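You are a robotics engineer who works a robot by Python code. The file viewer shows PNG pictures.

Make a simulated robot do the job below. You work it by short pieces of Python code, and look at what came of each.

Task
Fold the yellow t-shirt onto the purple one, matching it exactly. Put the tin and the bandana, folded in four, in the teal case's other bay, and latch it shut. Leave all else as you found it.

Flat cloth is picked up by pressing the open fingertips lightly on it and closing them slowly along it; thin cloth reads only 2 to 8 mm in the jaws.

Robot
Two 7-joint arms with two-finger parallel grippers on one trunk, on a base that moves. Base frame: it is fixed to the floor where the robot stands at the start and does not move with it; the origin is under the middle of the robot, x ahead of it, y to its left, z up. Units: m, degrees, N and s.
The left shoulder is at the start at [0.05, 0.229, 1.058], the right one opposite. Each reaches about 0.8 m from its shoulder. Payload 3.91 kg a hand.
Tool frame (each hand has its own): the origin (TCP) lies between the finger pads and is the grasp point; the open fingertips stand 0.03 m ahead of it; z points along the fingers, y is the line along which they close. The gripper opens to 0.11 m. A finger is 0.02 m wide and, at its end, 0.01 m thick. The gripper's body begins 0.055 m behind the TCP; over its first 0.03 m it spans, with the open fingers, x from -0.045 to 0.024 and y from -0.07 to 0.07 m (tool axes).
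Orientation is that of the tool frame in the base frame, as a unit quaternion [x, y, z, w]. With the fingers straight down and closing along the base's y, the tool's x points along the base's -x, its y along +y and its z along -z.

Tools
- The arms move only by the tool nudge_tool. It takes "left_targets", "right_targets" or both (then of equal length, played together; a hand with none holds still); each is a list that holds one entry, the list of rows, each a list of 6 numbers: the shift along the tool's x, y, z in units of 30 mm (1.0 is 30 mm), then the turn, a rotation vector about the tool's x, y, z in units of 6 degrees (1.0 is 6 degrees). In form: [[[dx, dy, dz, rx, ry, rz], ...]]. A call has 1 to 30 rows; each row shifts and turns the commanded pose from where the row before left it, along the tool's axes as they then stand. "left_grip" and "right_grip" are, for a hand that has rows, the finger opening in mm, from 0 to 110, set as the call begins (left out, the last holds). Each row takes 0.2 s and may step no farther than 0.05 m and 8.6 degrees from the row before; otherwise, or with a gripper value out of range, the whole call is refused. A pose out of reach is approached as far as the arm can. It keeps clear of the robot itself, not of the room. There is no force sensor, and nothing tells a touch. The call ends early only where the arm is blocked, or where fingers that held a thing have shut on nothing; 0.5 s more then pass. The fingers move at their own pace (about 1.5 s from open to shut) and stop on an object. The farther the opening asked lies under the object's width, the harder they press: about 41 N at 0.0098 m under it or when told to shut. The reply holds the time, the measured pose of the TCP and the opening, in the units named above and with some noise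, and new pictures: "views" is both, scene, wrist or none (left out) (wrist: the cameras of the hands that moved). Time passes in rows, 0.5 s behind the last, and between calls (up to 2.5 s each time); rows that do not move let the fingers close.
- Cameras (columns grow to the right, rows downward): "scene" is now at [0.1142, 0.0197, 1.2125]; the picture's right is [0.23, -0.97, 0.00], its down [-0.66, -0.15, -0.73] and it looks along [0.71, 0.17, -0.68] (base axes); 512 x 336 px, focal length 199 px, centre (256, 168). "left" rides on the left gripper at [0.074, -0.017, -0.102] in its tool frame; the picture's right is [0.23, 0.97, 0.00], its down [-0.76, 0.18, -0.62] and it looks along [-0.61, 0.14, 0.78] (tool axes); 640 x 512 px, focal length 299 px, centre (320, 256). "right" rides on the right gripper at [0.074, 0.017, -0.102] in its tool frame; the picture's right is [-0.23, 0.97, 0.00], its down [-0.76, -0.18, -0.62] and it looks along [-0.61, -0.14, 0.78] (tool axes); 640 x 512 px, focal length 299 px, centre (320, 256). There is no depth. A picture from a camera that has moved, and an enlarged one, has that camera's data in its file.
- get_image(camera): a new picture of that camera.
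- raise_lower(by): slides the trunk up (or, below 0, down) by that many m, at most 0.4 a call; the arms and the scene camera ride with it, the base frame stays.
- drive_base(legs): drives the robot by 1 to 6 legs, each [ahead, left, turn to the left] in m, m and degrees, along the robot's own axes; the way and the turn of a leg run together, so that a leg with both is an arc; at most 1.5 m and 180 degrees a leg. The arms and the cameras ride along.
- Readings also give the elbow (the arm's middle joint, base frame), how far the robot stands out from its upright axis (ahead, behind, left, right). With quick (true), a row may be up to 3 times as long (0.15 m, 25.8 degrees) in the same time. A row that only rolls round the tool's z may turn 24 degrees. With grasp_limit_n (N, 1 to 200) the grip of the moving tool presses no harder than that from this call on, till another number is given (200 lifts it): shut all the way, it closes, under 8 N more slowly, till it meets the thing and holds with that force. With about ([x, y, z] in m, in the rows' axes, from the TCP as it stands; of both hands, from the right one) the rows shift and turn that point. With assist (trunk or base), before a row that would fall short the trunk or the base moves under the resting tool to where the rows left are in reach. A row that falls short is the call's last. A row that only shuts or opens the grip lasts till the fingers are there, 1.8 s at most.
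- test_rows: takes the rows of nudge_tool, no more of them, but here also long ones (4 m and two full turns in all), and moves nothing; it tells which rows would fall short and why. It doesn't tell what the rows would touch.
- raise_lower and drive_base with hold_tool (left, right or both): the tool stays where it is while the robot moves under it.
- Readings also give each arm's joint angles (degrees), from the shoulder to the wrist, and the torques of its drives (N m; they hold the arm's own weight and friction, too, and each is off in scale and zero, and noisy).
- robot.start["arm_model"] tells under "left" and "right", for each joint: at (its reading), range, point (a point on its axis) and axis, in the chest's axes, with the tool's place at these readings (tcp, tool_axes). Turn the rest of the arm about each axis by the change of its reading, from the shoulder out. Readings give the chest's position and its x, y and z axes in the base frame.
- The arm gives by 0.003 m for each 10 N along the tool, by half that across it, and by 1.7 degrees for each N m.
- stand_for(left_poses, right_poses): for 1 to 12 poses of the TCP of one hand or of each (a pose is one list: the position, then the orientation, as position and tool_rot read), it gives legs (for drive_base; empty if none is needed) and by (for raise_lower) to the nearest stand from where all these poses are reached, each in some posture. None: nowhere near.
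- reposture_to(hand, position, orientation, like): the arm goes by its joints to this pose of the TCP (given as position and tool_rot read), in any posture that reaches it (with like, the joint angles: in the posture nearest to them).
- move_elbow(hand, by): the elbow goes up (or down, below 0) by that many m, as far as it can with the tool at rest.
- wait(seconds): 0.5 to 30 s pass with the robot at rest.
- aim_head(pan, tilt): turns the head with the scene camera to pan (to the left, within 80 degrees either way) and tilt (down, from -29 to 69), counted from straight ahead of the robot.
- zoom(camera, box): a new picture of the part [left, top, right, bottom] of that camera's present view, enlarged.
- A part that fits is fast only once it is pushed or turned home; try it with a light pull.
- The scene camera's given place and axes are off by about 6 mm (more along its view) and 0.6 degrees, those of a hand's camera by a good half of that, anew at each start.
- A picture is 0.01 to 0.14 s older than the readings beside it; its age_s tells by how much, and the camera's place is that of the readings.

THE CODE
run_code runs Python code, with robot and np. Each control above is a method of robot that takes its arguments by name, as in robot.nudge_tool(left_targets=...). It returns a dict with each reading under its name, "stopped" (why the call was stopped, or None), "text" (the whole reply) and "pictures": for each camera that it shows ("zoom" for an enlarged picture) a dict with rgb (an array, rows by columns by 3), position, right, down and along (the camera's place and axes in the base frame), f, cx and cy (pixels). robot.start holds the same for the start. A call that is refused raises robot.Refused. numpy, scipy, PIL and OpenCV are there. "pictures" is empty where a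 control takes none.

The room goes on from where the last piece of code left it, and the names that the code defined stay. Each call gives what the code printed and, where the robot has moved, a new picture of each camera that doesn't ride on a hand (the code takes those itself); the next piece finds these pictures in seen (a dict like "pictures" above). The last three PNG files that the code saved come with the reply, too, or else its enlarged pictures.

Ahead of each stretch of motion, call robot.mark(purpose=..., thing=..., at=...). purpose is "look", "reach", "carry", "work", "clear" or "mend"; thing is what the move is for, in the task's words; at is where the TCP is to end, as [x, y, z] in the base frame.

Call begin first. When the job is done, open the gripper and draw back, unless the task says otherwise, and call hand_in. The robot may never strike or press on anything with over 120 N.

Request:
begin()

```text
The code runs in /workdir/runs/start0.
time_s: 0.0
left_position: [0.4253, 0.348, 0.9552]
left_tool_rot: [-0.004, 1.0, -0.001, 0.002]
left_gripper_width: 0.11
left_joint angles: [109.4, 68.6, -97.7, 105.2, 99.4, -97.9, 37.3]
left_joint torques: [8.06, -2.31, 6.49, -0.92, 0.07, -0.08, 0.04]
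left_elbow: [0.1751, 0.5101, 1.099]
right_position: [0.4764, -0.036, 1.0518]
right_tool_rot: [-0.001, 1.0, 0.0, 0.004]
right_gripper_width: 0.11
right_joint angles: [116.4, 15.2, -94.5, 77.3, -65.9, 97.8, -117.4]
right_joint torques: [13.29, 1.43, 4.05, -2.39, 0.1, -0.02, -0.22]
right_elbow: [0.3228, -0.2911, 1.1919]
trunk travel left (down, up): [-0.278, 0.225]
robot x, y, heading: [0.0012, 0.0016, -0.0]
stands out: [0.52, 0.3, 0.57, 0.35]
chest position: [-0.0, -0.0001, 1.0582]
chest axes: [[1.0, 0.0, 0.0], [0.0, 1.0, 0.0], [0.0, 0.0, 1.0]]
head pan, tilt: [13.1, 43.0]
at 0 s; pictures: scene
```

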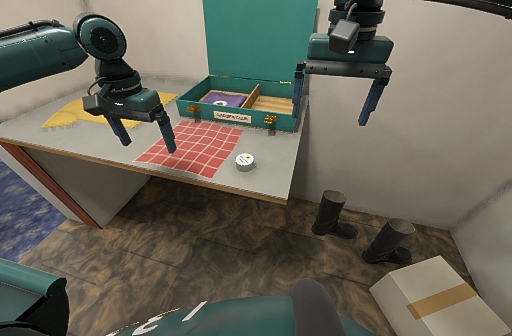

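```python
import numpy as np, json
from PIL import Image
print(robot.start.keys())
print(robot.start['text'])
print(robot.start['arm_model'])
p=robot.start['pictures']['scene']
print({k:v for k,v in p.items() if k!='rgb'})
z=robot.zoom(camera='scene',box=[150,50,330,190])
Image.fromarray(z['pictures']['zoom']['rgb']).save('a.png')
l=robot.get_image(camera='left'); Image.fromarray(l['pictures']['left']['rgb']).save('b.png')
r=robot.get_image(camera='right'); Image.fromarray(r['pictures']['right']['rgb']).save('c.png')
print(z['text'])
print({k:v for k,v in z['pictures']['zoom'].items() if k!='rgb'}, z['pictures']['zoom']['rgb'].shape)
```

```text
dict_keys(['stopped', 'text', 'time_s', 'left_position', 'left_tool_rot', 'left_gripper_width', 'left_joint angles', 'left_joint torques', 'left_elbow', 'right_position', 'right_tool_rot', 'right_gripper_width', 'right_joint angles', 'right_joint torques', 'right_elbow', 'trunk travel left (down, up)', 'robot x, y, heading', 'stands out', 'chest position', 'chest axes', 'head pan, tilt', 'pictures', 'arm_model'])
time_s: 0.0
left_position: [0.4253, 0.348, 0.9552]
left_tool_rot: [-0.004, 1.0, -0.001, 0.002]
left_gripper_width: 0.11
left_joint angles: [109.4, 68.6, -97.7, 105.2, 99.4, -97.9, 37.3]
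left_joint torques: [8.06, -2.31, 6.49, -0.92, 0.07, -0.08, 0.04]
left_elbow: [0.1751, 0.5101, 1.099]
right_position: [0.4764, -0.036, 1.0518]
right_tool_rot: [-0.001, 1.0, 0.0, 0.004]
right_gripper_width: 0.11
right_joint angles: [116.4, 15.2, -94.5, 77.3, -65.9, 97.8, -117.4]
right_joint torques: [13.29, 1.43, 4.05, -2.39, 0.1, -0.02, -0.22]
right_elbow: [0.3228, -0.2911, 1.1919]
trunk travel left (down, up): [-0.278, 0.225]
robot x, y, heading: [0.0012, 0.0016, -0.0]
stands out: [0.52, 0.3, 0.57, 0.35]
chest position: [-0.0, -0.0001, 1.0582]
chest axes: [[1.0, 0.0, 0.0], [0.0, 1.0, 0.0], [0.0, 0.0, 1.0]]
head pan, tilt: [13.1, 43.0]
{'left': {'at': [109.37, 68.56, -97.69, 105.22, 99.44, -97.91, 37.25], 'range': [[-66.0, 170.0], [-23.0, 147.0], [-147.0, 147.0], [2.0, 144.0], [-164.0, 164.0], [-115.0, 115.0], [-172.0, 172.0]], 'point': [[0.05, 0.1646, 0.0], [0.05, 0.229, 0.0], [0.0821, 0.3156, 0.0113], [0.1752, 0.5103, 0.0412], [0.2627, 0.4694, 0.058], [0.4242, 0.3482, 0.0869], [0.4245, 0.3482, 0.0319]], 'axis': [[0.0, -1.0, 0.0], [-0.3317, 0.0, 0.9434], [-0.3448, -0.9308, -0.1212], [0.2112, 0.0489, -0.9762], [-0.792, 0.5938, -0.1416], [-0.5997, -0.8002, -0.0017], [-0.0043, 0.001, 1.0]], 'slides': [False, False, False, False, False, False, False], 'tcp': [0.4251, 0.348, -0.1031], 'tool_axes': [[-1.0, -0.0071, -0.0043], [-0.0071, 1.0, -0.0011], [0.0043, -0.001, -1.0]]}, 'right': {'at': [116.4, 15.21, -94.54, 77.28, -65.94, 97.77, -117.36], 'range': [[-66.0, 170.0], [-23.0, 147.0], [-147.0, 147.0], [2.0, 144.0], [-164.0, 164.0], [-115.0, 115.0], [-172.0, 172.0]], 'point': [[0.05, -0.1646, 0.0], [0.05, -0.229, 0.0], [0.1304, -0.2534, 0.0399], [0.3233, -0.2911, 0.1339], [0.3825, -0.2159, 0.1554], [0.475, -0.0363, 0.1837], [0.4753, -0.0362, 0.1287]], 'axis': [[0.0, -1.0, 0.0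], [0.4446, 0.0, -0.8957], [0.8643, -0.2623, 0.4291], [-0.4246, 0.0765, 0.9021], [0.4532, 0.8806, 0.1387], [-0.8888, 0.4582, -0.0053], [0.0063, 0.0007, -1.0]], 'slides': [False, False, False, False, False, False, False], 'tcp': [0.4762, -0.0361, -0.0063], 'tool_axes': [[-1.0, -0.0016, -0.0063], [-0.0016, 1.0, 0.0007], [0.0063, 0.0007, -1.0]]}}
{'position': array([0.1142, 0.0197, 1.2125]), 'right': array([ 0.2268, -0.9739,  0.    ]), 'down': array([-0.664 , -0.1547, -0.7315]), 'along': array([ 0.7125,  0.1659, -0.6818]), 'f': 198.6, 'cx': 256.0, 'cy': 168.0, 'age_s': 0.104}
2.40 times; it has an f, cx and cy of its own
{'position': array([0.1142, 0.0197, 1.2125]), 'right': array([ 0.2268, -0.9739,  0.    ]), 'down': array([-0.664 , -0.1547, -0.7315]), 'along': array([ 0.7125,  0.1659, -0.6818]), 'f': 476.6, 'cx': 294.4, 'cy': 283.2, 'age_s': 0.104} (336, 512, 3)
at 0 s; pictures: a.png, b.png, c.png
```

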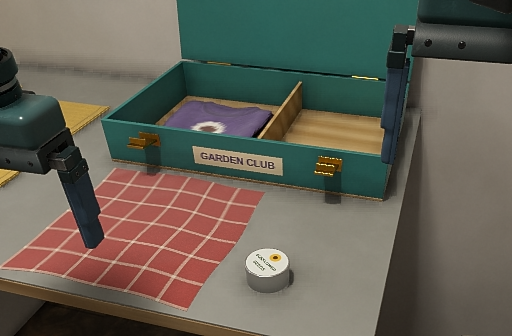

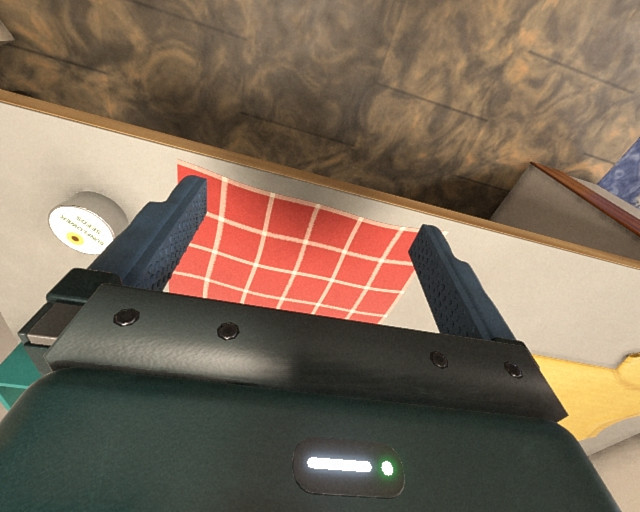

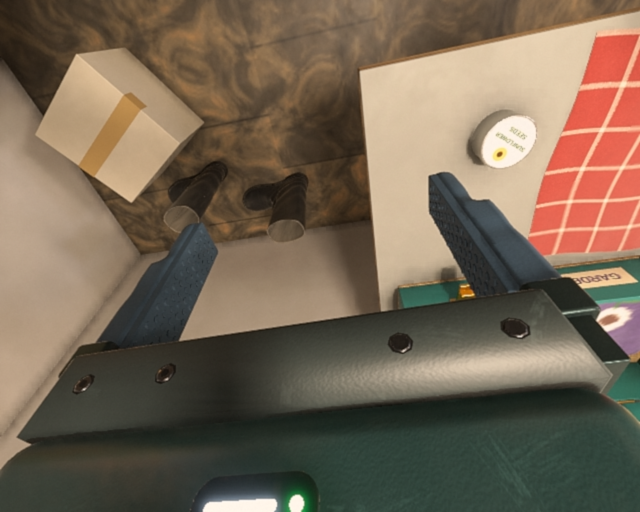

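```python
def ray(p,u,v):
    d=p['along']+p['right']*(u-p['cx'])/p['f']+p['down']*(v-p['cy'])/p['f']
    return np.array(p['position']),d/np.linalg.norm(d)
def onz(p,u,v,z):
    o,d=ray(p,u,v); return o+d*(z-o[2])/d[2]
def proj(p,X):
    d=np.array(X)-p['position']; a=d@p['along']
    return np.array([p['cx']+p['f']*(d@p['right'])/a,p['cy']+p['f']*(d@p['down'])/a])
def tri(*obs):
    A=np.zeros((3,3));b=np.zeros(3)
    rs=[ray(*o) for o in obs]
    for o,d in rs:
        M=np.eye(3)-np.outer(d,d);A+=M;b+=M@o
    X=np.linalg.solve(A,b)
    return X,[float(np.linalg.norm(np.cross(X-o,d))) for o,d in rs]
def save(p,name,s=1):
    im=Image.fromarray(p['rgb'])
    if s!=1: im=im.resize((int(im.width*s),int(im.height*s)),Image.LANCZOS)
    im.save(name)
def Z(cam,box,name=None,s=1):
    p=robot.zoom(camera=cam,box=list(box))['pictures']['zoom']
    if name: save(p,name,s)
    return p
S0=robot.start['pictures']['scene'];L0=l['pictures']['left'];R0=r['pictures']['right']
za=Z('scene',[170,65,270,130],'a.png',2)
zb=Z('scene',[230,65,330,130],'b.png',2)
zc=Z('scene',[20,70,190,180],'c.png',2)
print(tri((S0,245,158.5),(L0,81,229),(R0,509,142)))
print(tri((L0,177,160),(R0,596,32)))
```

```text
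(array([0.54937257, 0.15499244, 0.82884565]), [0.0008252237134801064, 0.0003042668781143322, 0.0010048763041152057])
(array([0.47319625, 0.23323932, 0.80350806]), [0.001079797634797272, 0.0010797976347973468])
at 0 s; pictures: a.png, b.png, c.png
```

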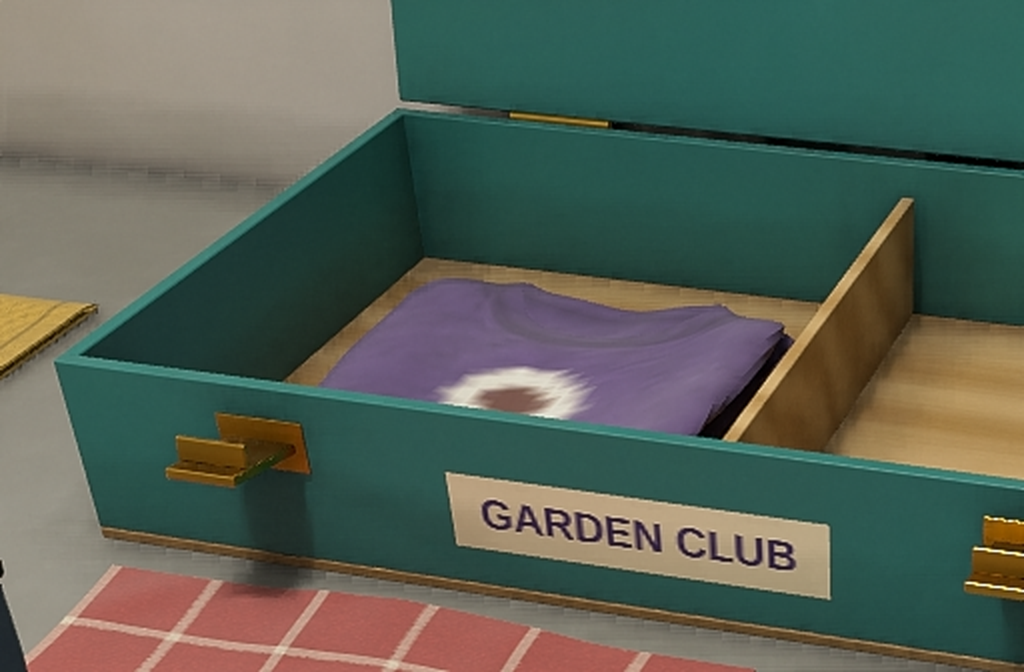

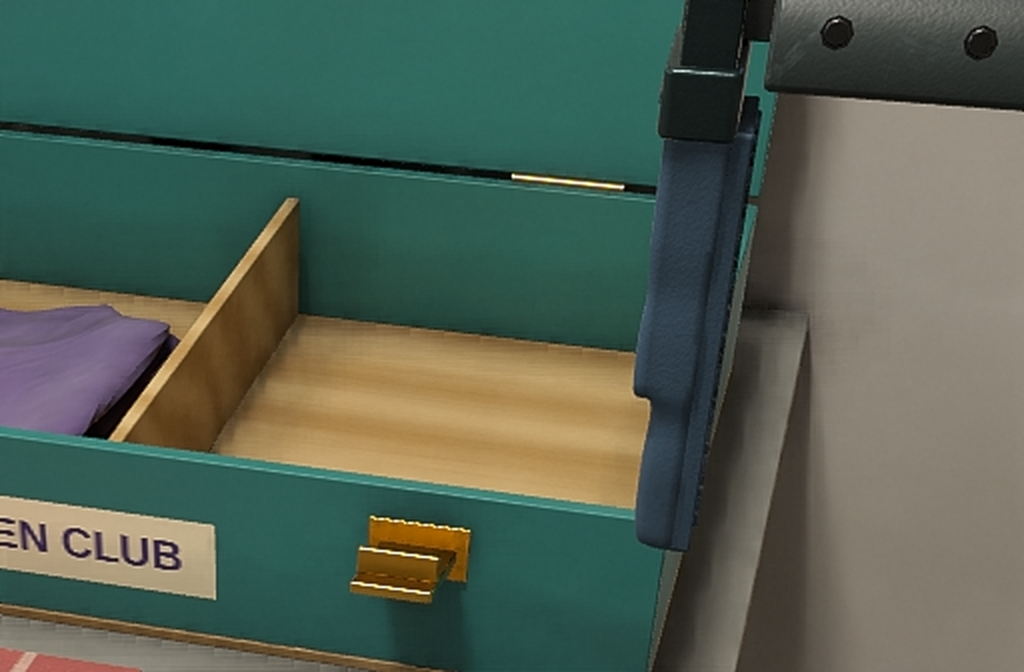

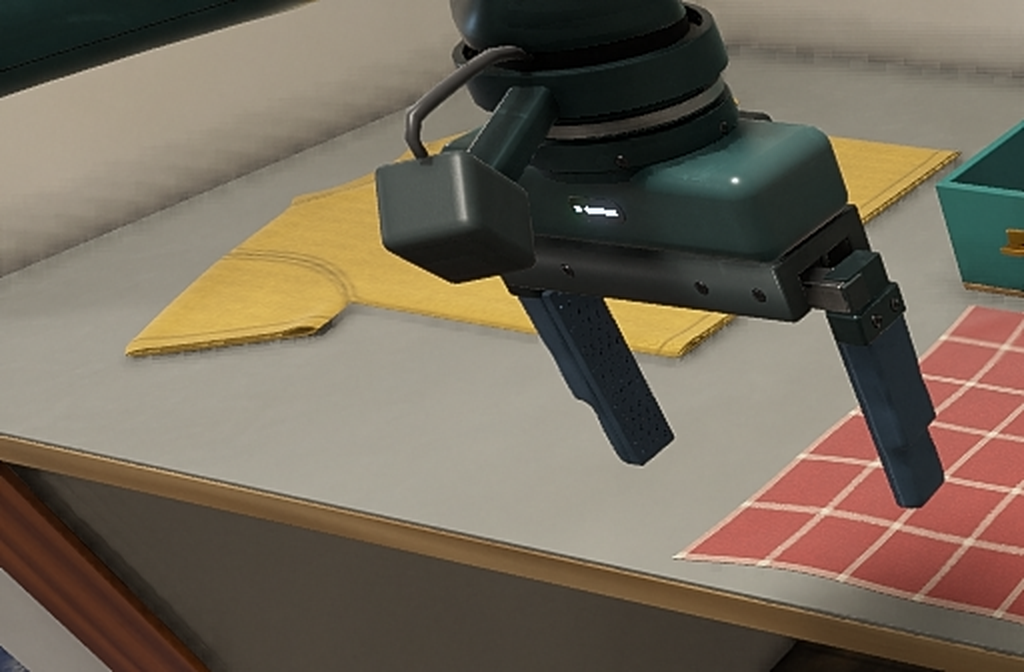

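```python
robot.mark(purpose='look',thing='yellow t-shirt',at=[0.4253,0.348,0.9552])
r=robot.aim_head(pan=50,tilt=32)
S1=r['pictures']['scene'];print({k:v for k,v in S1.items() if k!='rgb'})
save(S1,'a.png',2)
```

```text
{'position': array([0.0901, 0.0724, 1.2301]), 'right': array([ 0.766 , -0.6428,  0.    ]), 'down': array([-0.3399, -0.405 , -0.8488]), 'along': array([ 0.5456,  0.6502, -0.5288]), 'f': 198.6, 'cx': 256.0, 'cy': 168.0, 'age_s': 0.105}
at 1 s; pictures: scene, a.png
```

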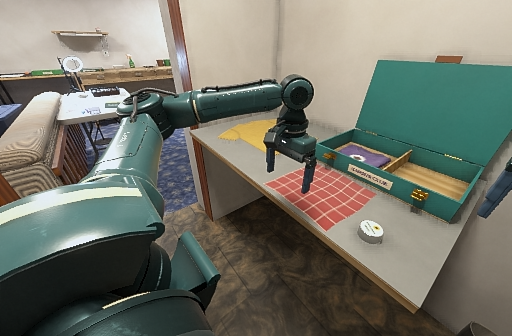

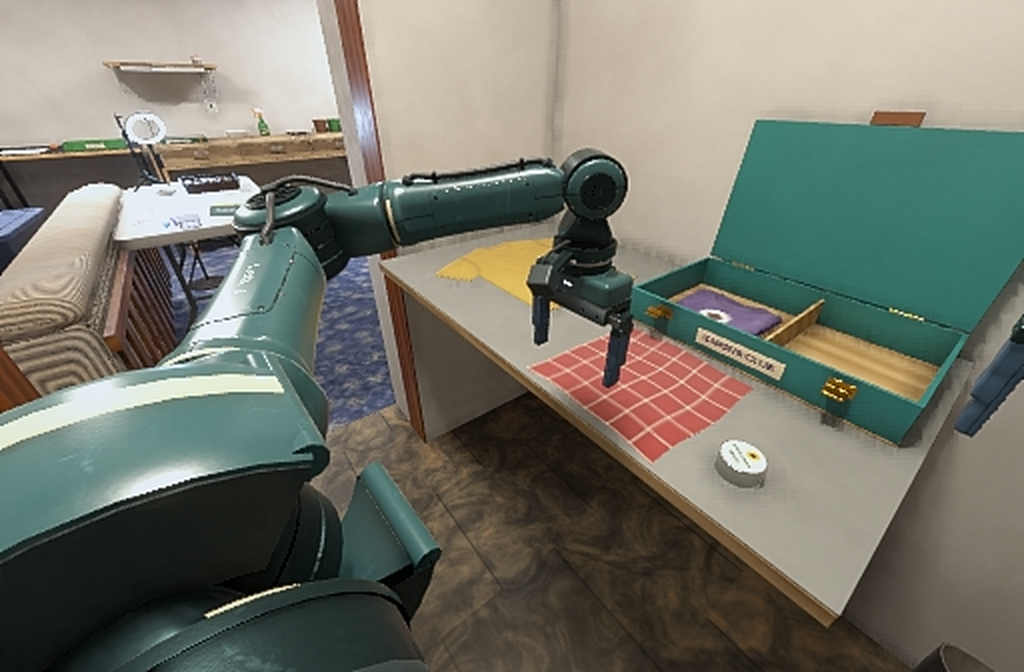

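```python
z1a=Z('scene',[300,40,512,240],'a.png',2)
z1b=Z('scene',[180,100,320,190],'b.png',2)
z1c=Z('scene',[325,135,405,187],'c.png',2)
```

```text
at 1 s; pictures: a.png, b.png, c.png
```

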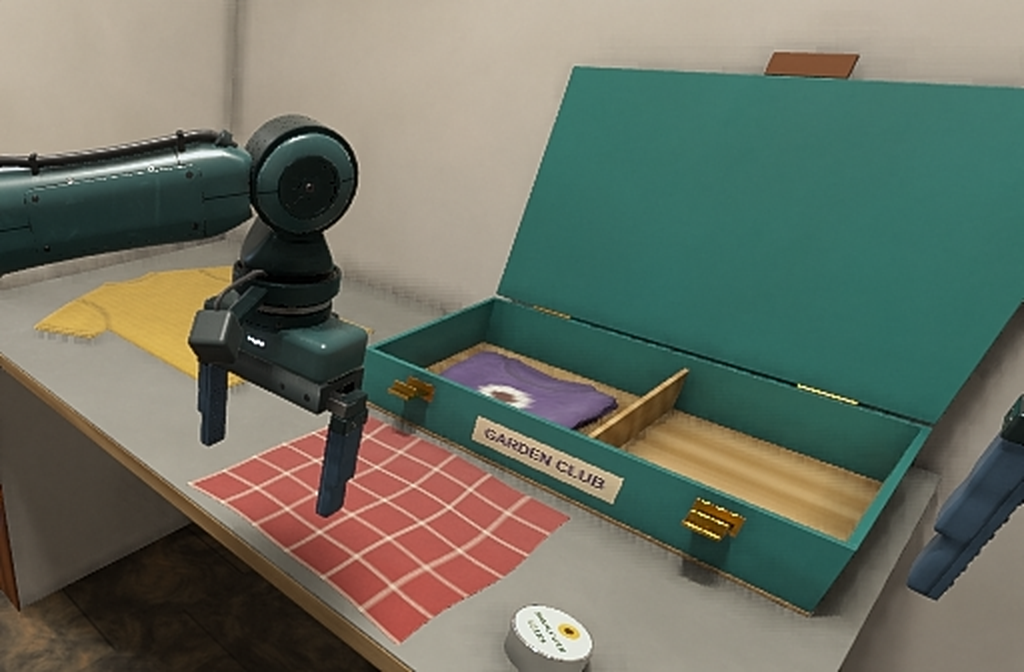

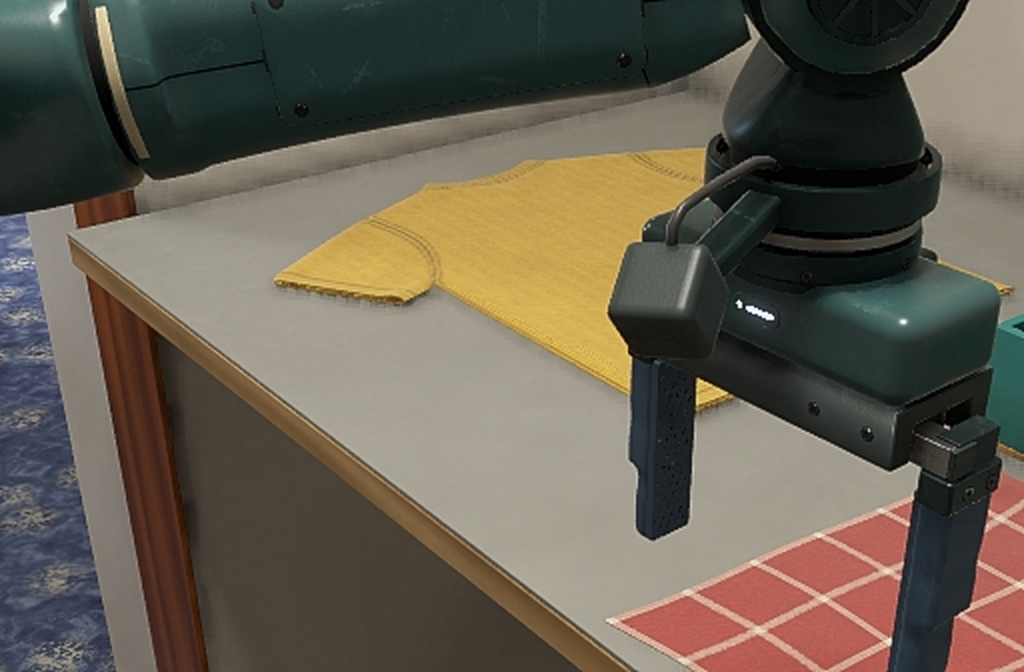

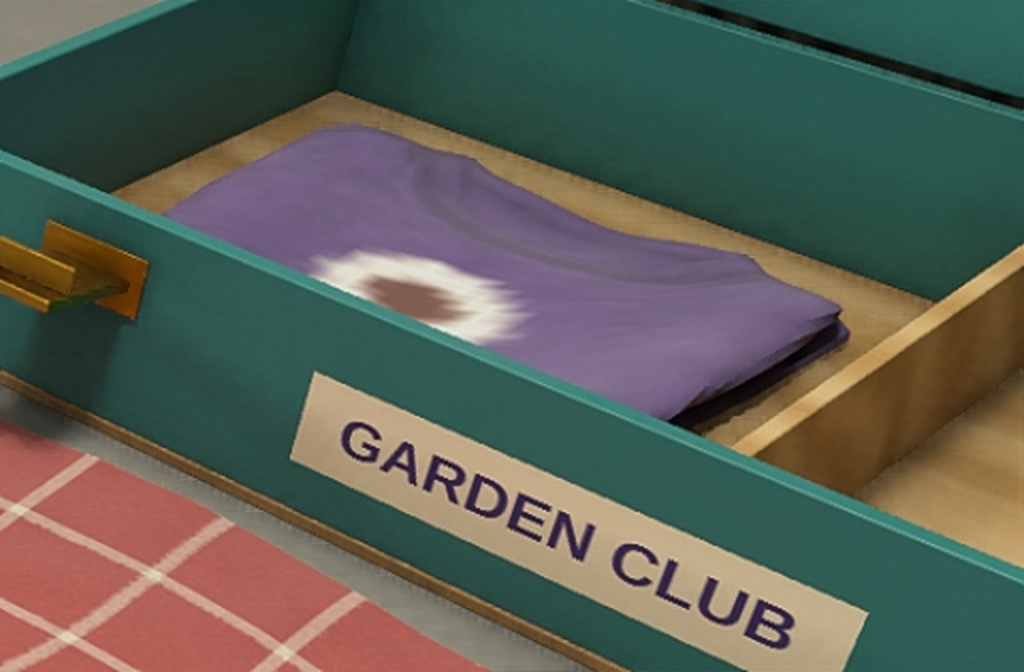

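```python
import cv2
from PIL import ImageDraw
def ortho(p,z,xr,yr,res=0.001,name=None,grid=0.05):
    # image: up=+x, left=+y
    xs=np.arange(xr[1],xr[0],-res); ys=np.arange(yr[1],yr[0],-res)
    X,Y=np.meshgrid(xs,ys,indexing='ij')
    P=np.stack([X,Y,np.full_like(X,z)],-1)-p['position']
    a=P@p['along']; u=p['cx']+p['f']*(P@p['right'])/a; v=p['cy']+p['f']*(P@p['down'])/a
    u[a<=0]=-10
    im=cv2.remap(p['rgb'],(u-0.5).astype('f4'),(v-0.5).astype('f4'),cv2.INTER_CUBIC)
    if name:
        I=Image.fromarray(im);d=ImageDraw.Draw(I,'RGBA')
        if grid:
            for x in np.arange(np.ceil(xr[0]/grid)*grid,xr[1],grid):
                r_=(xr[1]-x)/res; d.line([(0,r_),(I.width,r_)],fill=(0,0,255,60)); d.text((2,r_),'%.2f'%x,fill=(0,0,255,255))
            for y in np.arange(np.ceil(yr[0]/grid)*grid,yr[1],grid):
                c=(yr[1]-y)/res; d.line([(c,0),(c,I.height)],fill=(0,0,255,60)); d.text((c,2),'%.2f'%y,fill=(0,0,255,255))
        I.save(name)
    return im
print('bandana near-left', tri((z1a,191/2,484/2),(zc,674/2,557/2),(L0,418,229)))
print('bandana near-right',tri((z1a,403/2,643/2),(L0,177,160),(R0,596,32)))
print('table corner',tri((S1,832/2,615/2),(R0,361,69),(S0,286,200)))
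for n,(u,v) in dict(fl=(58,362),bl=(400,109)).items(): print(n,onz(za,u/2,v/2,0.88))
print('case FL top',tri((za,58/2,362/2),(z1a,365/2,346/2)))
print('case BL top',tri((za,400/2,109/2),(z1a,495/2,296/2)))
print('case FL bottom',onz(za,104/2,536/2,0.80))
print('case FR bottom',onz(z1a,811/2,615/2,0.80))
print('case FR top',tri((z1a,853/2,547/2),(R0,396,287)))
ortho(S1,0.80,(0.35,1.2),(-0.05,1.35),0.0013,'a.png')
ortho(z1b,0.803,(0.35,1.2),(0.5,1.35),0.001,'b.png')
ortho(zc,0.803,(0.35,1.2),(0.5,1.35),0.001,'c.png')
```

```text
bandana near-left (array([0.45180685, 0.45019214, 0.84592664]), [0.008197203412028075, 0.008685225938520886, 0.016850671149703466])
bandana near-right (array([0.47353417, 0.23160739, 0.80132182]), [0.00334657964367072, 0.0020355313429089674, 0.0024769260859787037])
table corner (array([0.45388929, 0.01449263, 0.78777559]), [0.0019744879665922013, 0.0003611785158507369, 0.001947869755254437])
fl [0.76778357 0.49202059 0.88      ]
bl [1.06049167 0.47710948 0.88      ]
case FL top (array([0.77125797, 0.49433265, 0.87878714]), [0.0004953461954220984, 0.0004953461954220865])
case BL top (array([1.03220311, 0.4633516 , 0.89022857]), [0.0002749120405256517, 0.00027491204052592565])
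case FL bottom [0.77913837 0.50196615 0.8       ]
case FR bottom [0.76235714 0.02420411 0.8       ]
case FR top (array([0.64985164, 0.02314481, 0.92599545]), [0.013435673987705154, 0.013435673987705237])
at 1 s; pictures: a.png, b.png, c.png
```

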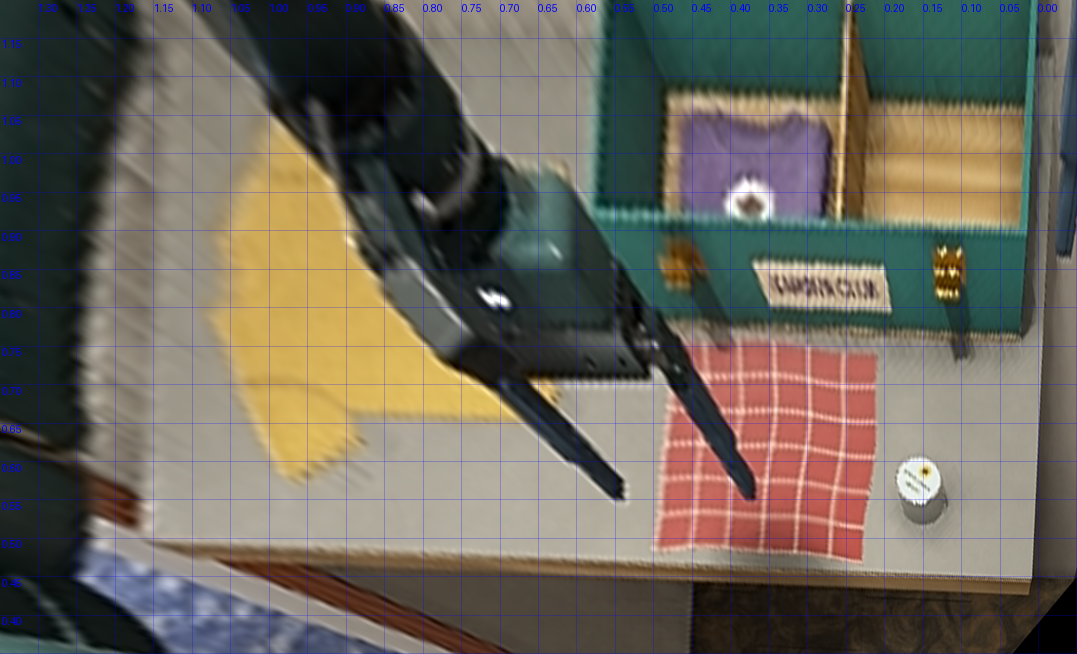

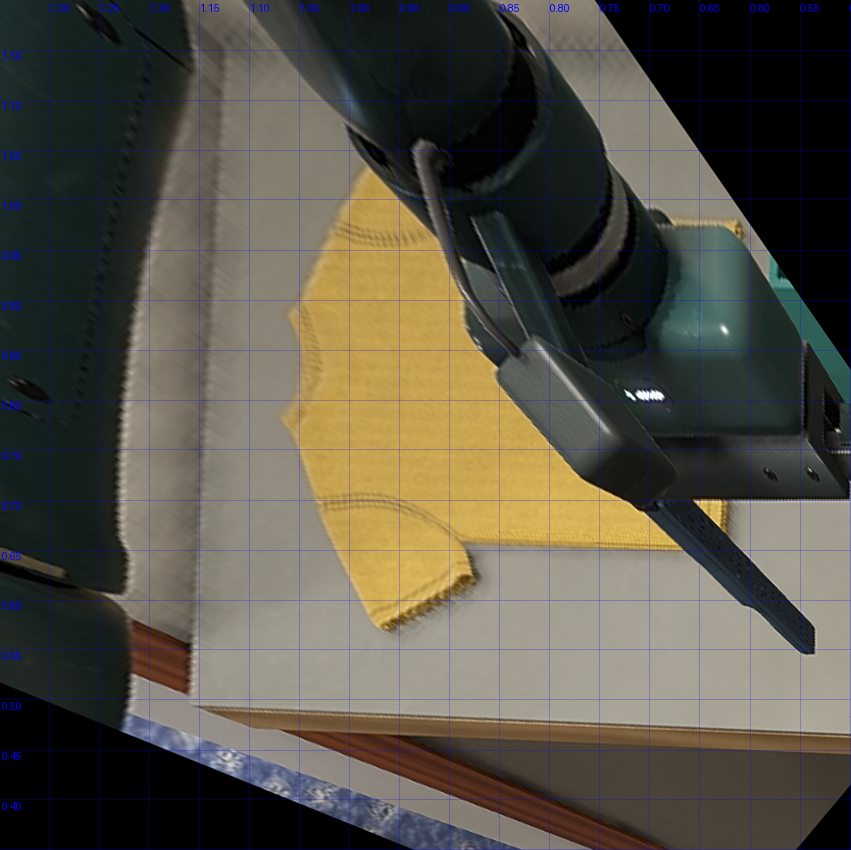

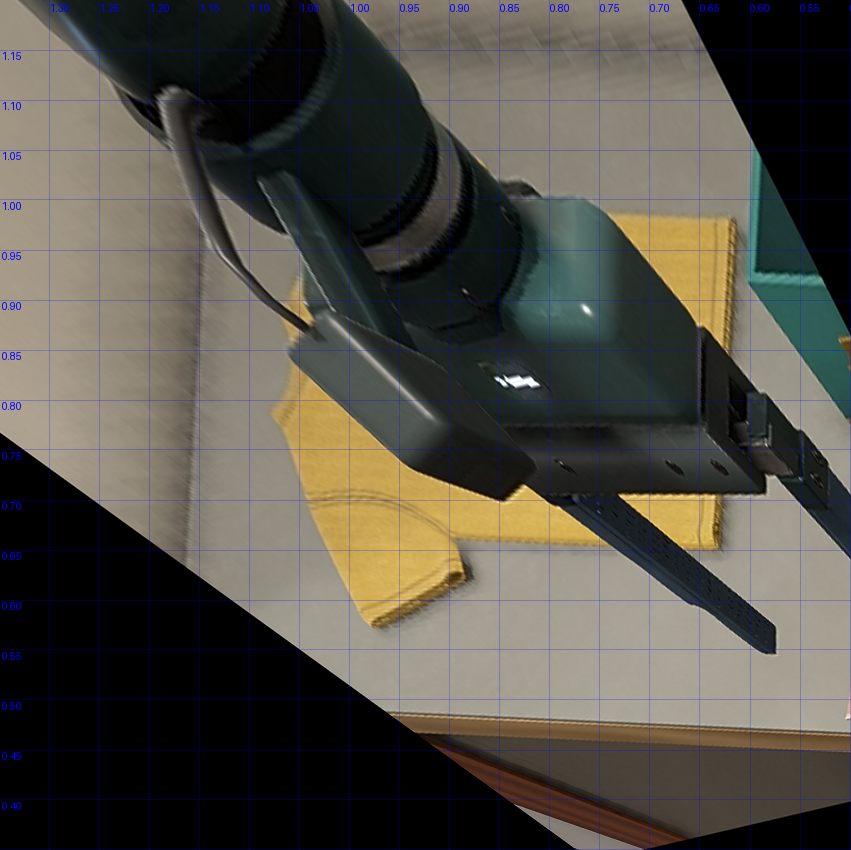

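```python
robot.mark(purpose='look',thing='floor in front of the table',at=[0.4253,0.348,0.9552])
r=robot.aim_head(pan=55,tilt=69)
S2=r['pictures']['scene'];print({k:v for k,v in S2.items() if k!='rgb'})
save(S2,'a.png',2)
qd=[0,1,0,0]
print(robot.stand_for(left_poses=[[0.61,0.94,0.83]+qd,[1.03,0.94,0.83]+qd],right_poses=[[0.67,0.64,0.83]+qd,[0.97,0.64,0.83]+qd])['text'])
```

```text
{'position': array([0.0626, 0.0475, 1.1793]), 'right': array([ 0.8192, -0.5735,  0.    ]), 'down': array([-0.5346, -0.7636, -0.3621]), 'along': array([ 0.2077,  0.2967, -0.9321]), 'f': 198.6, 'cx': 256.0, 'cy': 168.0, 'age_s': 0.106}
legs: None
by: None
at 3 s; pictures: scene, a.png
```

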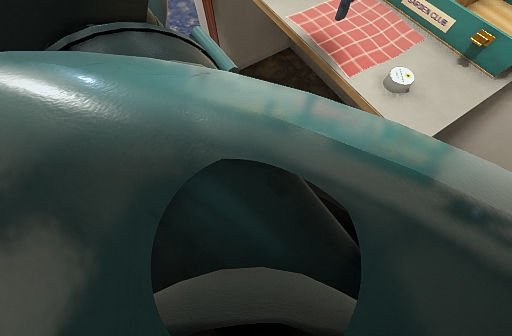

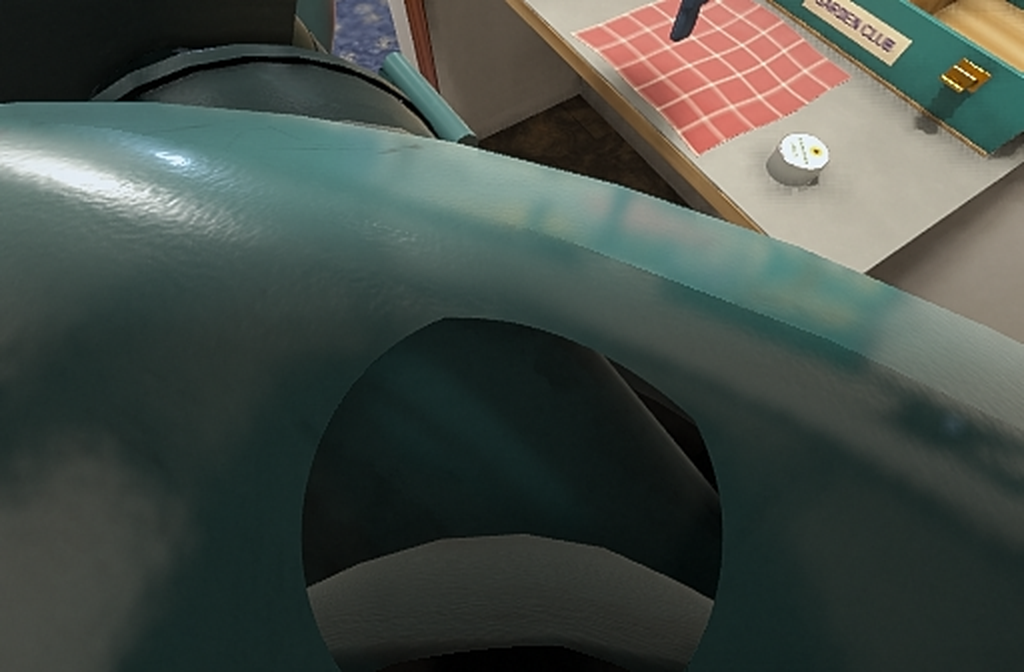

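```python
from scipy.spatial.transform import Rotation as Rot
def Rdown(yaw=0,tilt=0,roll=0):
    # fingers down, closing along y; tilt>0 leans fingertips toward +x (before yaw)
    R0=np.array([[-1,0,0],[0,1,0],[0,0,-1]],float)
    return Rot.from_euler('z',yaw,degrees=True).as_matrix()@Rot.from_euler('y',-tilt,degrees=True).as_matrix()@R0@Rot.from_euler('z',roll,degrees=True).as_matrix()
def Q(R): return [float(a) for a in Rot.from_matrix(R).as_quat()]
for x in [0.6,0.7,0.8,0.85,0.9,0.95,1.0,1.05]:
    for t in [0,30]:
        print(x,t,robot.stand_for(left_poses=[[x,0.94,0.83]+Q(Rdown(0,t))],right_poses=[[x-0.05,0.64,0.83]+Q(Rdown(0,t))])['text'].replace('\n',' '))
```

```text
0.6 0 legs: [[0.3, 0.45, 0.0]] by: 0.0
0.6 30 legs: [[0.225, 0.45, 0.0]] by: 0.0
0.7 0 legs: [[0.3, 0.525, 0.0]] by: 0.0
0.7 30 legs: [[0.3, 0.45, 0.0]] by: 0.0
0.8 0 legs: [[0.3, 0.6, 0.0]] by: 0.0
0.8 30 legs: [[0.3, 0.525, 0.0]] by: 0.0
0.85 0 legs: [[0.3, 0.675, 0.0]] by: 0.0
0.85 30 legs: [[0.3, 0.6, 0.0]] by: 0.0
0.9 0 legs: [[0.3, 0.75, 0.0]] by: 0.0
0.9 30 legs: [[0.3, 0.6, 0.0]] by: 0.0
0.95 0 legs: None by: None
0.95 30 legs: [[0.3, 0.75, 0.0]] by: 0.0
1.0 0 legs: None by: None
1.0 30 legs: [[0.3, 0.75, 0.0]] by: -0.1
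1.05 0 legs: None by: None
1.05 30 legs: None by: None
at 3 s; pictures: scene
```

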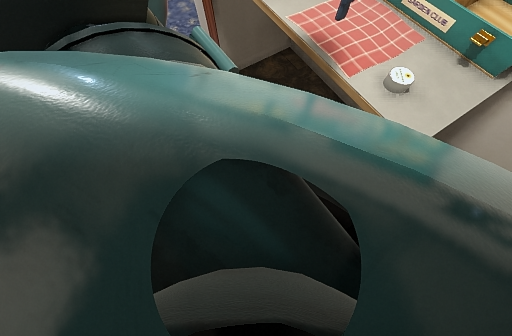

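```python
for n,(u,v) in dict(trim_bottom=(425,440),trim_bottom_l=(410,425),jamb=(393,404),wall=(525,394)).items(): print(n,onz(S1,u/2,v/2,0.0))
print('S0 trim bottom',onz(S0,98,228,0), onz(S0,150,178,0))
for y in [-0.1,0.0,0.15,0.3,0.45,0.6,0.75,0.9,1.0,1.1]:
    print(y,[robot.stand_for(left_poses=[[x,y+0.229,0.83]+Q(Rdown(0,0))])['legs'] for x in (0.88,0.93,0.97)])
t=robot.test_rows(left_targets=[[[-5,0,3,0,0,0]]])
print(t['text'])
AM=robot.start['arm_model']
def fk(side,q):
    m=AM[side];R=np.eye(3);t=np.zeros(3);pts=[]
    for i in range(7):
        a=np.array(m['axis'][i]);p=np.array(m['point'][i])
        pts.append(R@p+t)
        Ri=Rot.from_rotvec(a/np.linalg.norm(a)*np.radians(q[i]-m['at'][i])).as_matrix()
        t=R@(p-Ri@p)+t;R=R@Ri
    return R@np.array(m['tcp'])+t,R@np.array(m['tool_axes']).T,np.array(pts)
for s in AM:
    print(np.round(fk(s,[0,0,0,0,0,0,0])[2],3),fk(s,[0]*7)[0],np.round(fk(s,[0]*7)[1],2))
```

```text
trim_bottom [0.56315086 1.19425187 0.        ]
trim_bottom_l [0.55671033 1.31196528 0.        ]
jamb [0.56074086 1.48375879 0.        ]
wall [1.07199902 1.14661197 0.        ]
S0 trim bottom [0.55936778 1.22034155 0.        ] [1.05569986 1.16350147 0.        ]
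-0.1 [[[0.375, -0.225, 0.0]], [[0.375, -0.225, 0.0], [0.0, 0.0, -15.0]], [[0.375, -0.225, 0.0], [0.0, 0.0, -30.0]]]
0.0 [[[0.3, 0.15, 0.0], [0.0, 0.0, -15.0]], [[0.375, -0.225, 0.0], [0.0, 0.0, -30.0]], [[0.375, -0.15, 0.0], [0.0, 0.0, -30.0]]]
0.15 [[[0.3, 0.15, 0.0], [0.0, 0.0, -15.0]], [[0.225, 0.225, 0.0], [0.0, 0.0, -60.0]], [[0.225, 0.3, 0.0], [0.0, 0.0, -60.0]]]
0.3 [[[0.3, 0.225, 0.0], [0.0, 0.0, -15.0]], [[0.225, 0.375, 0.0], [0.0, 0.0, -60.0]], [[0.225, 0.375, 0.0], [0.0, 0.0, -60.0]]]
0.45 [[[0.3, 0.375, 0.0], [0.0, 0.0, -15.0]], [[0.3, 0.45, 0.0], [0.0, 0.0, -15.0]], [[0.3, 0.45, 0.0], [0.0, 0.0, -15.0]]]
0.6 [[[0.3, 0.525, 0.0], [0.0, 0.0, -15.0]], [[0.3, 0.6, 0.0], [0.0, 0.0, -15.0]], [[0.3, 0.825, 0.0], [0.0, 0.0, -90.0]]]
0.75 [[[0.3, 0.675, 0.0], [0.0, 0.0, -15.0]], [[0.3, 0.825, 0.0], [0.0, 0.0, -30.0]], [[0.3, 0.825, 0.0], [0.0, 0.0, -30.0]]]
0.9 [[[0.3, 0.825, 0.0], [0.0, 0.0, -15.0]], [[0.3, 0.825, 0.0], [0.0, 0.0, -30.0]], [[0.3, 0.9, 0.0], [0.0, 0.0, -30.0]]]
1.0 [[[0.3, 0.9, 0.0], [0.0, 0.0, -15.0]], [[0.3, 0.975, 0.0], [0.0, 0.0, -30.0]], [[0.3, 0.975, 0.0], [0.0, 0.0, -30.0]]]
1.1 [[[0.3, 0.975, 0.0], [0.0, 0.0, -15.0]], [[0.3, 0.975, 0.0], [0.0, 0.0, -30.0]], [[0.3, 0.975, 0.0], [0.0, 0.0, -30.0]]]
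every row is in reach
[[ 0.05   0.165  0.   ]
 [ 0.05   0.229  0.   ]
 [ 0.05   0.229 -0.093]
 [ 0.07   0.229 -0.31 ]
 [ 0.05   0.229 -0.406]
 [ 0.05   0.229 -0.61 ]
 [ 0.05   0.229 -0.665]] [ 0.05002166  0.22887866 -0.7999503 ] [[-1. -0. -0.]
 [-0.  1.  0.]
 [ 0.  0. -1.]]
[[ 0.05  -0.165  0.   ]
 [ 0.05  -0.229  0.   ]
 [ 0.05  -0.229 -0.093]
 [ 0.07  -0.229 -0.31 ]
 [ 0.05  -0.229 -0.406]
 [ 0.05  -0.229 -0.61 ]
 [ 0.05  -0.229 -0.665]] [ 0.04997406 -0.2289883  -0.79999228] [[-1. -0.  0.]
 [-0.  1. -0.]
 [-0. -0. -1.]]
at 3 s; pictures: scene
```

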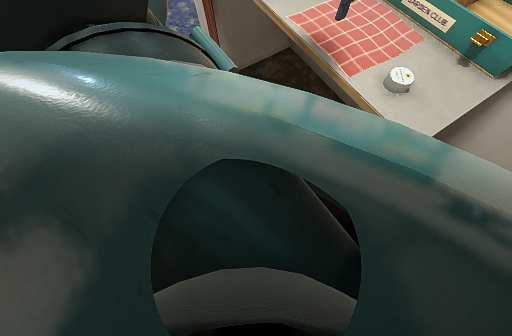

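```python
ST={}
def upd(r):
    global ST
    ST=r; return r
def pose(side,r=None):
    r=r or ST
    return np.array(r[side+'_position'],float),Rot.from_quat(r[side+'_tool_rot']).as_matrix()
def brief(r):
    print('t',r['time_s'],'stopped',r['stopped'],'base',r['robot x, y, heading'],'chest',r['chest position'])
    for s in('left','right'):
        p,R=pose(s,r)
        print(' ',s,p,'z',np.round(R[:,2],3),'y',np.round(R[:,1],3),'w',r[s+'_gripper_width'],'elb',r[s+'_elbow'],'q',r[s+'_joint angles'])
robot.mark(purpose='reach',thing='yellow t-shirt',at=[0.695,0.748,0.955])
robot.aim_head(pan=10,tilt=38)
r=upd(robot.drive_base(legs=[[0.27,0.40,0]]))
brief(r); print(r['stands out'])
S3=r['pictures']['scene']
R3=robot.get_image(camera='right')['pictures']['right'];L3=robot.get_image(camera='left')['pictures']['left']
save(R3,'a.png',1.5);save(L3,'b.png',1.5);save(S3,'c.png',2)
```

```text
t 8.5 stopped None base [0.2687, 0.3972, 0.5] chest [0.2681, 0.4009, 1.0585]
  left [0.6899 0.7528 0.9551] z [ 0.004 -0.002 -1.   ] y [-0.016  1.    -0.002] w 0.11 elb [0.438, 0.912, 1.0989] q [109.4, 68.6, -97.7, 105.2, 99.4, -97.9, 37.2]
  right [0.7444 0.3691 1.0518] z [ 0.006  0.    -1.   ] y [-0.01  1.   -0.  ] w 0.11 elb [0.5941, 0.1131, 1.1921] q [116.4, 15.2, -94.5, 77.3, -65.9, 97.8, -117.4]
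[0.52, 0.3, 0.57, 0.35]
at 9 s; pictures: scene, a.png, b.png, c.png
```

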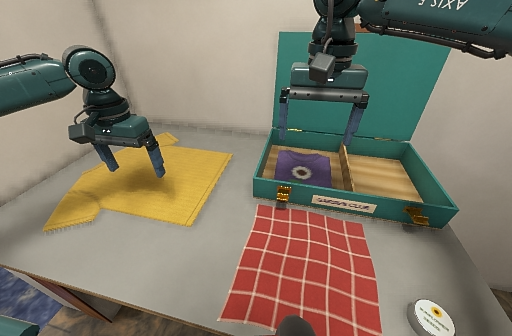

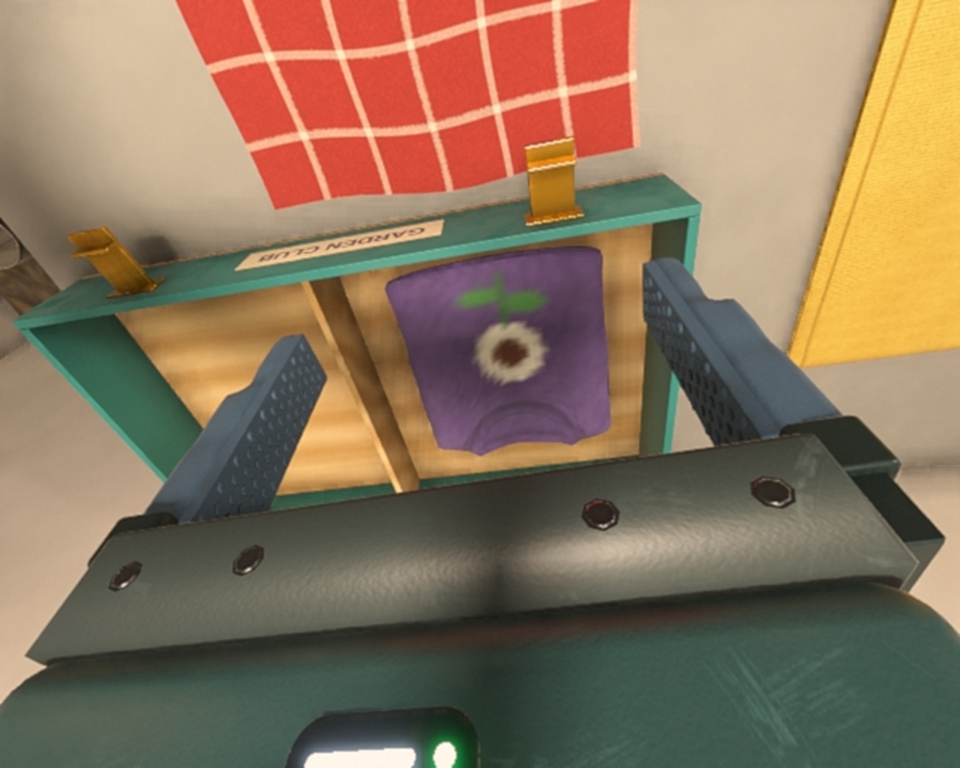

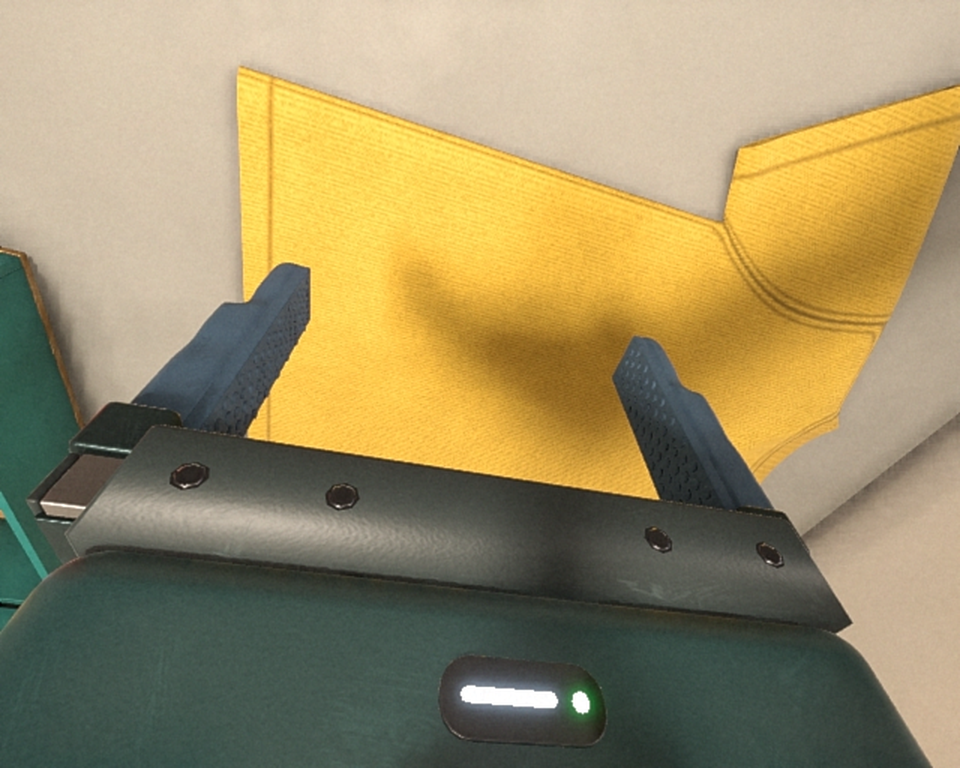

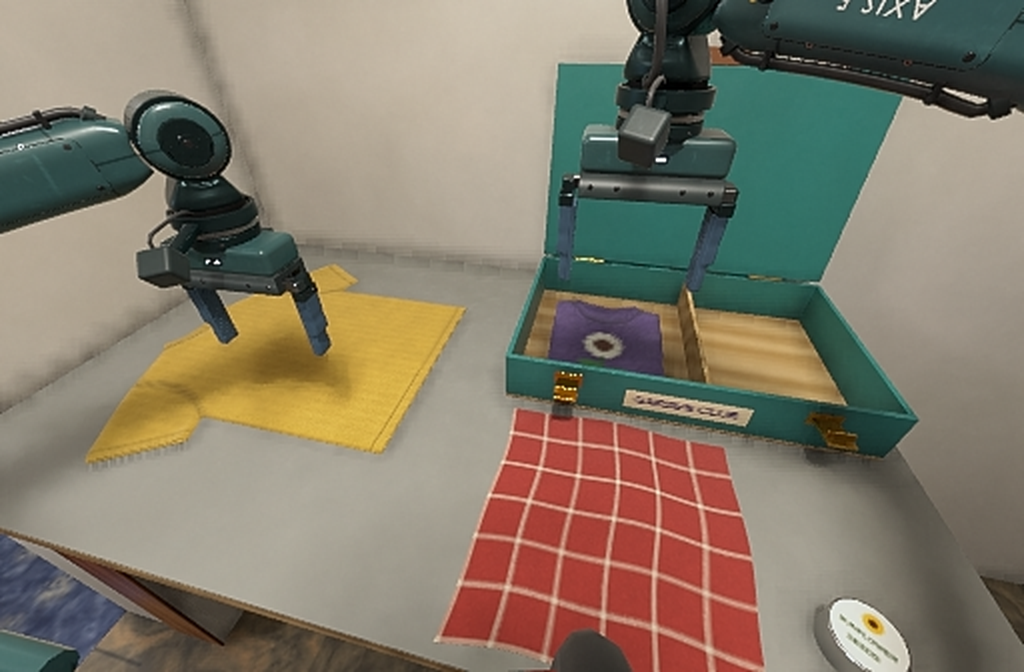

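```python
z3r=Z('right',[230,80,450,330],'a.png',2)
z3s=Z('scene',[250,120,350,210],'b.png',2)
z3y=Z('scene',[30,110,250,250],'c.png',2)
print(z3r['rgb'].shape)
```

```text
(512, 640, 3)
at 9 s; pictures: a.png, b.png, c.png
```

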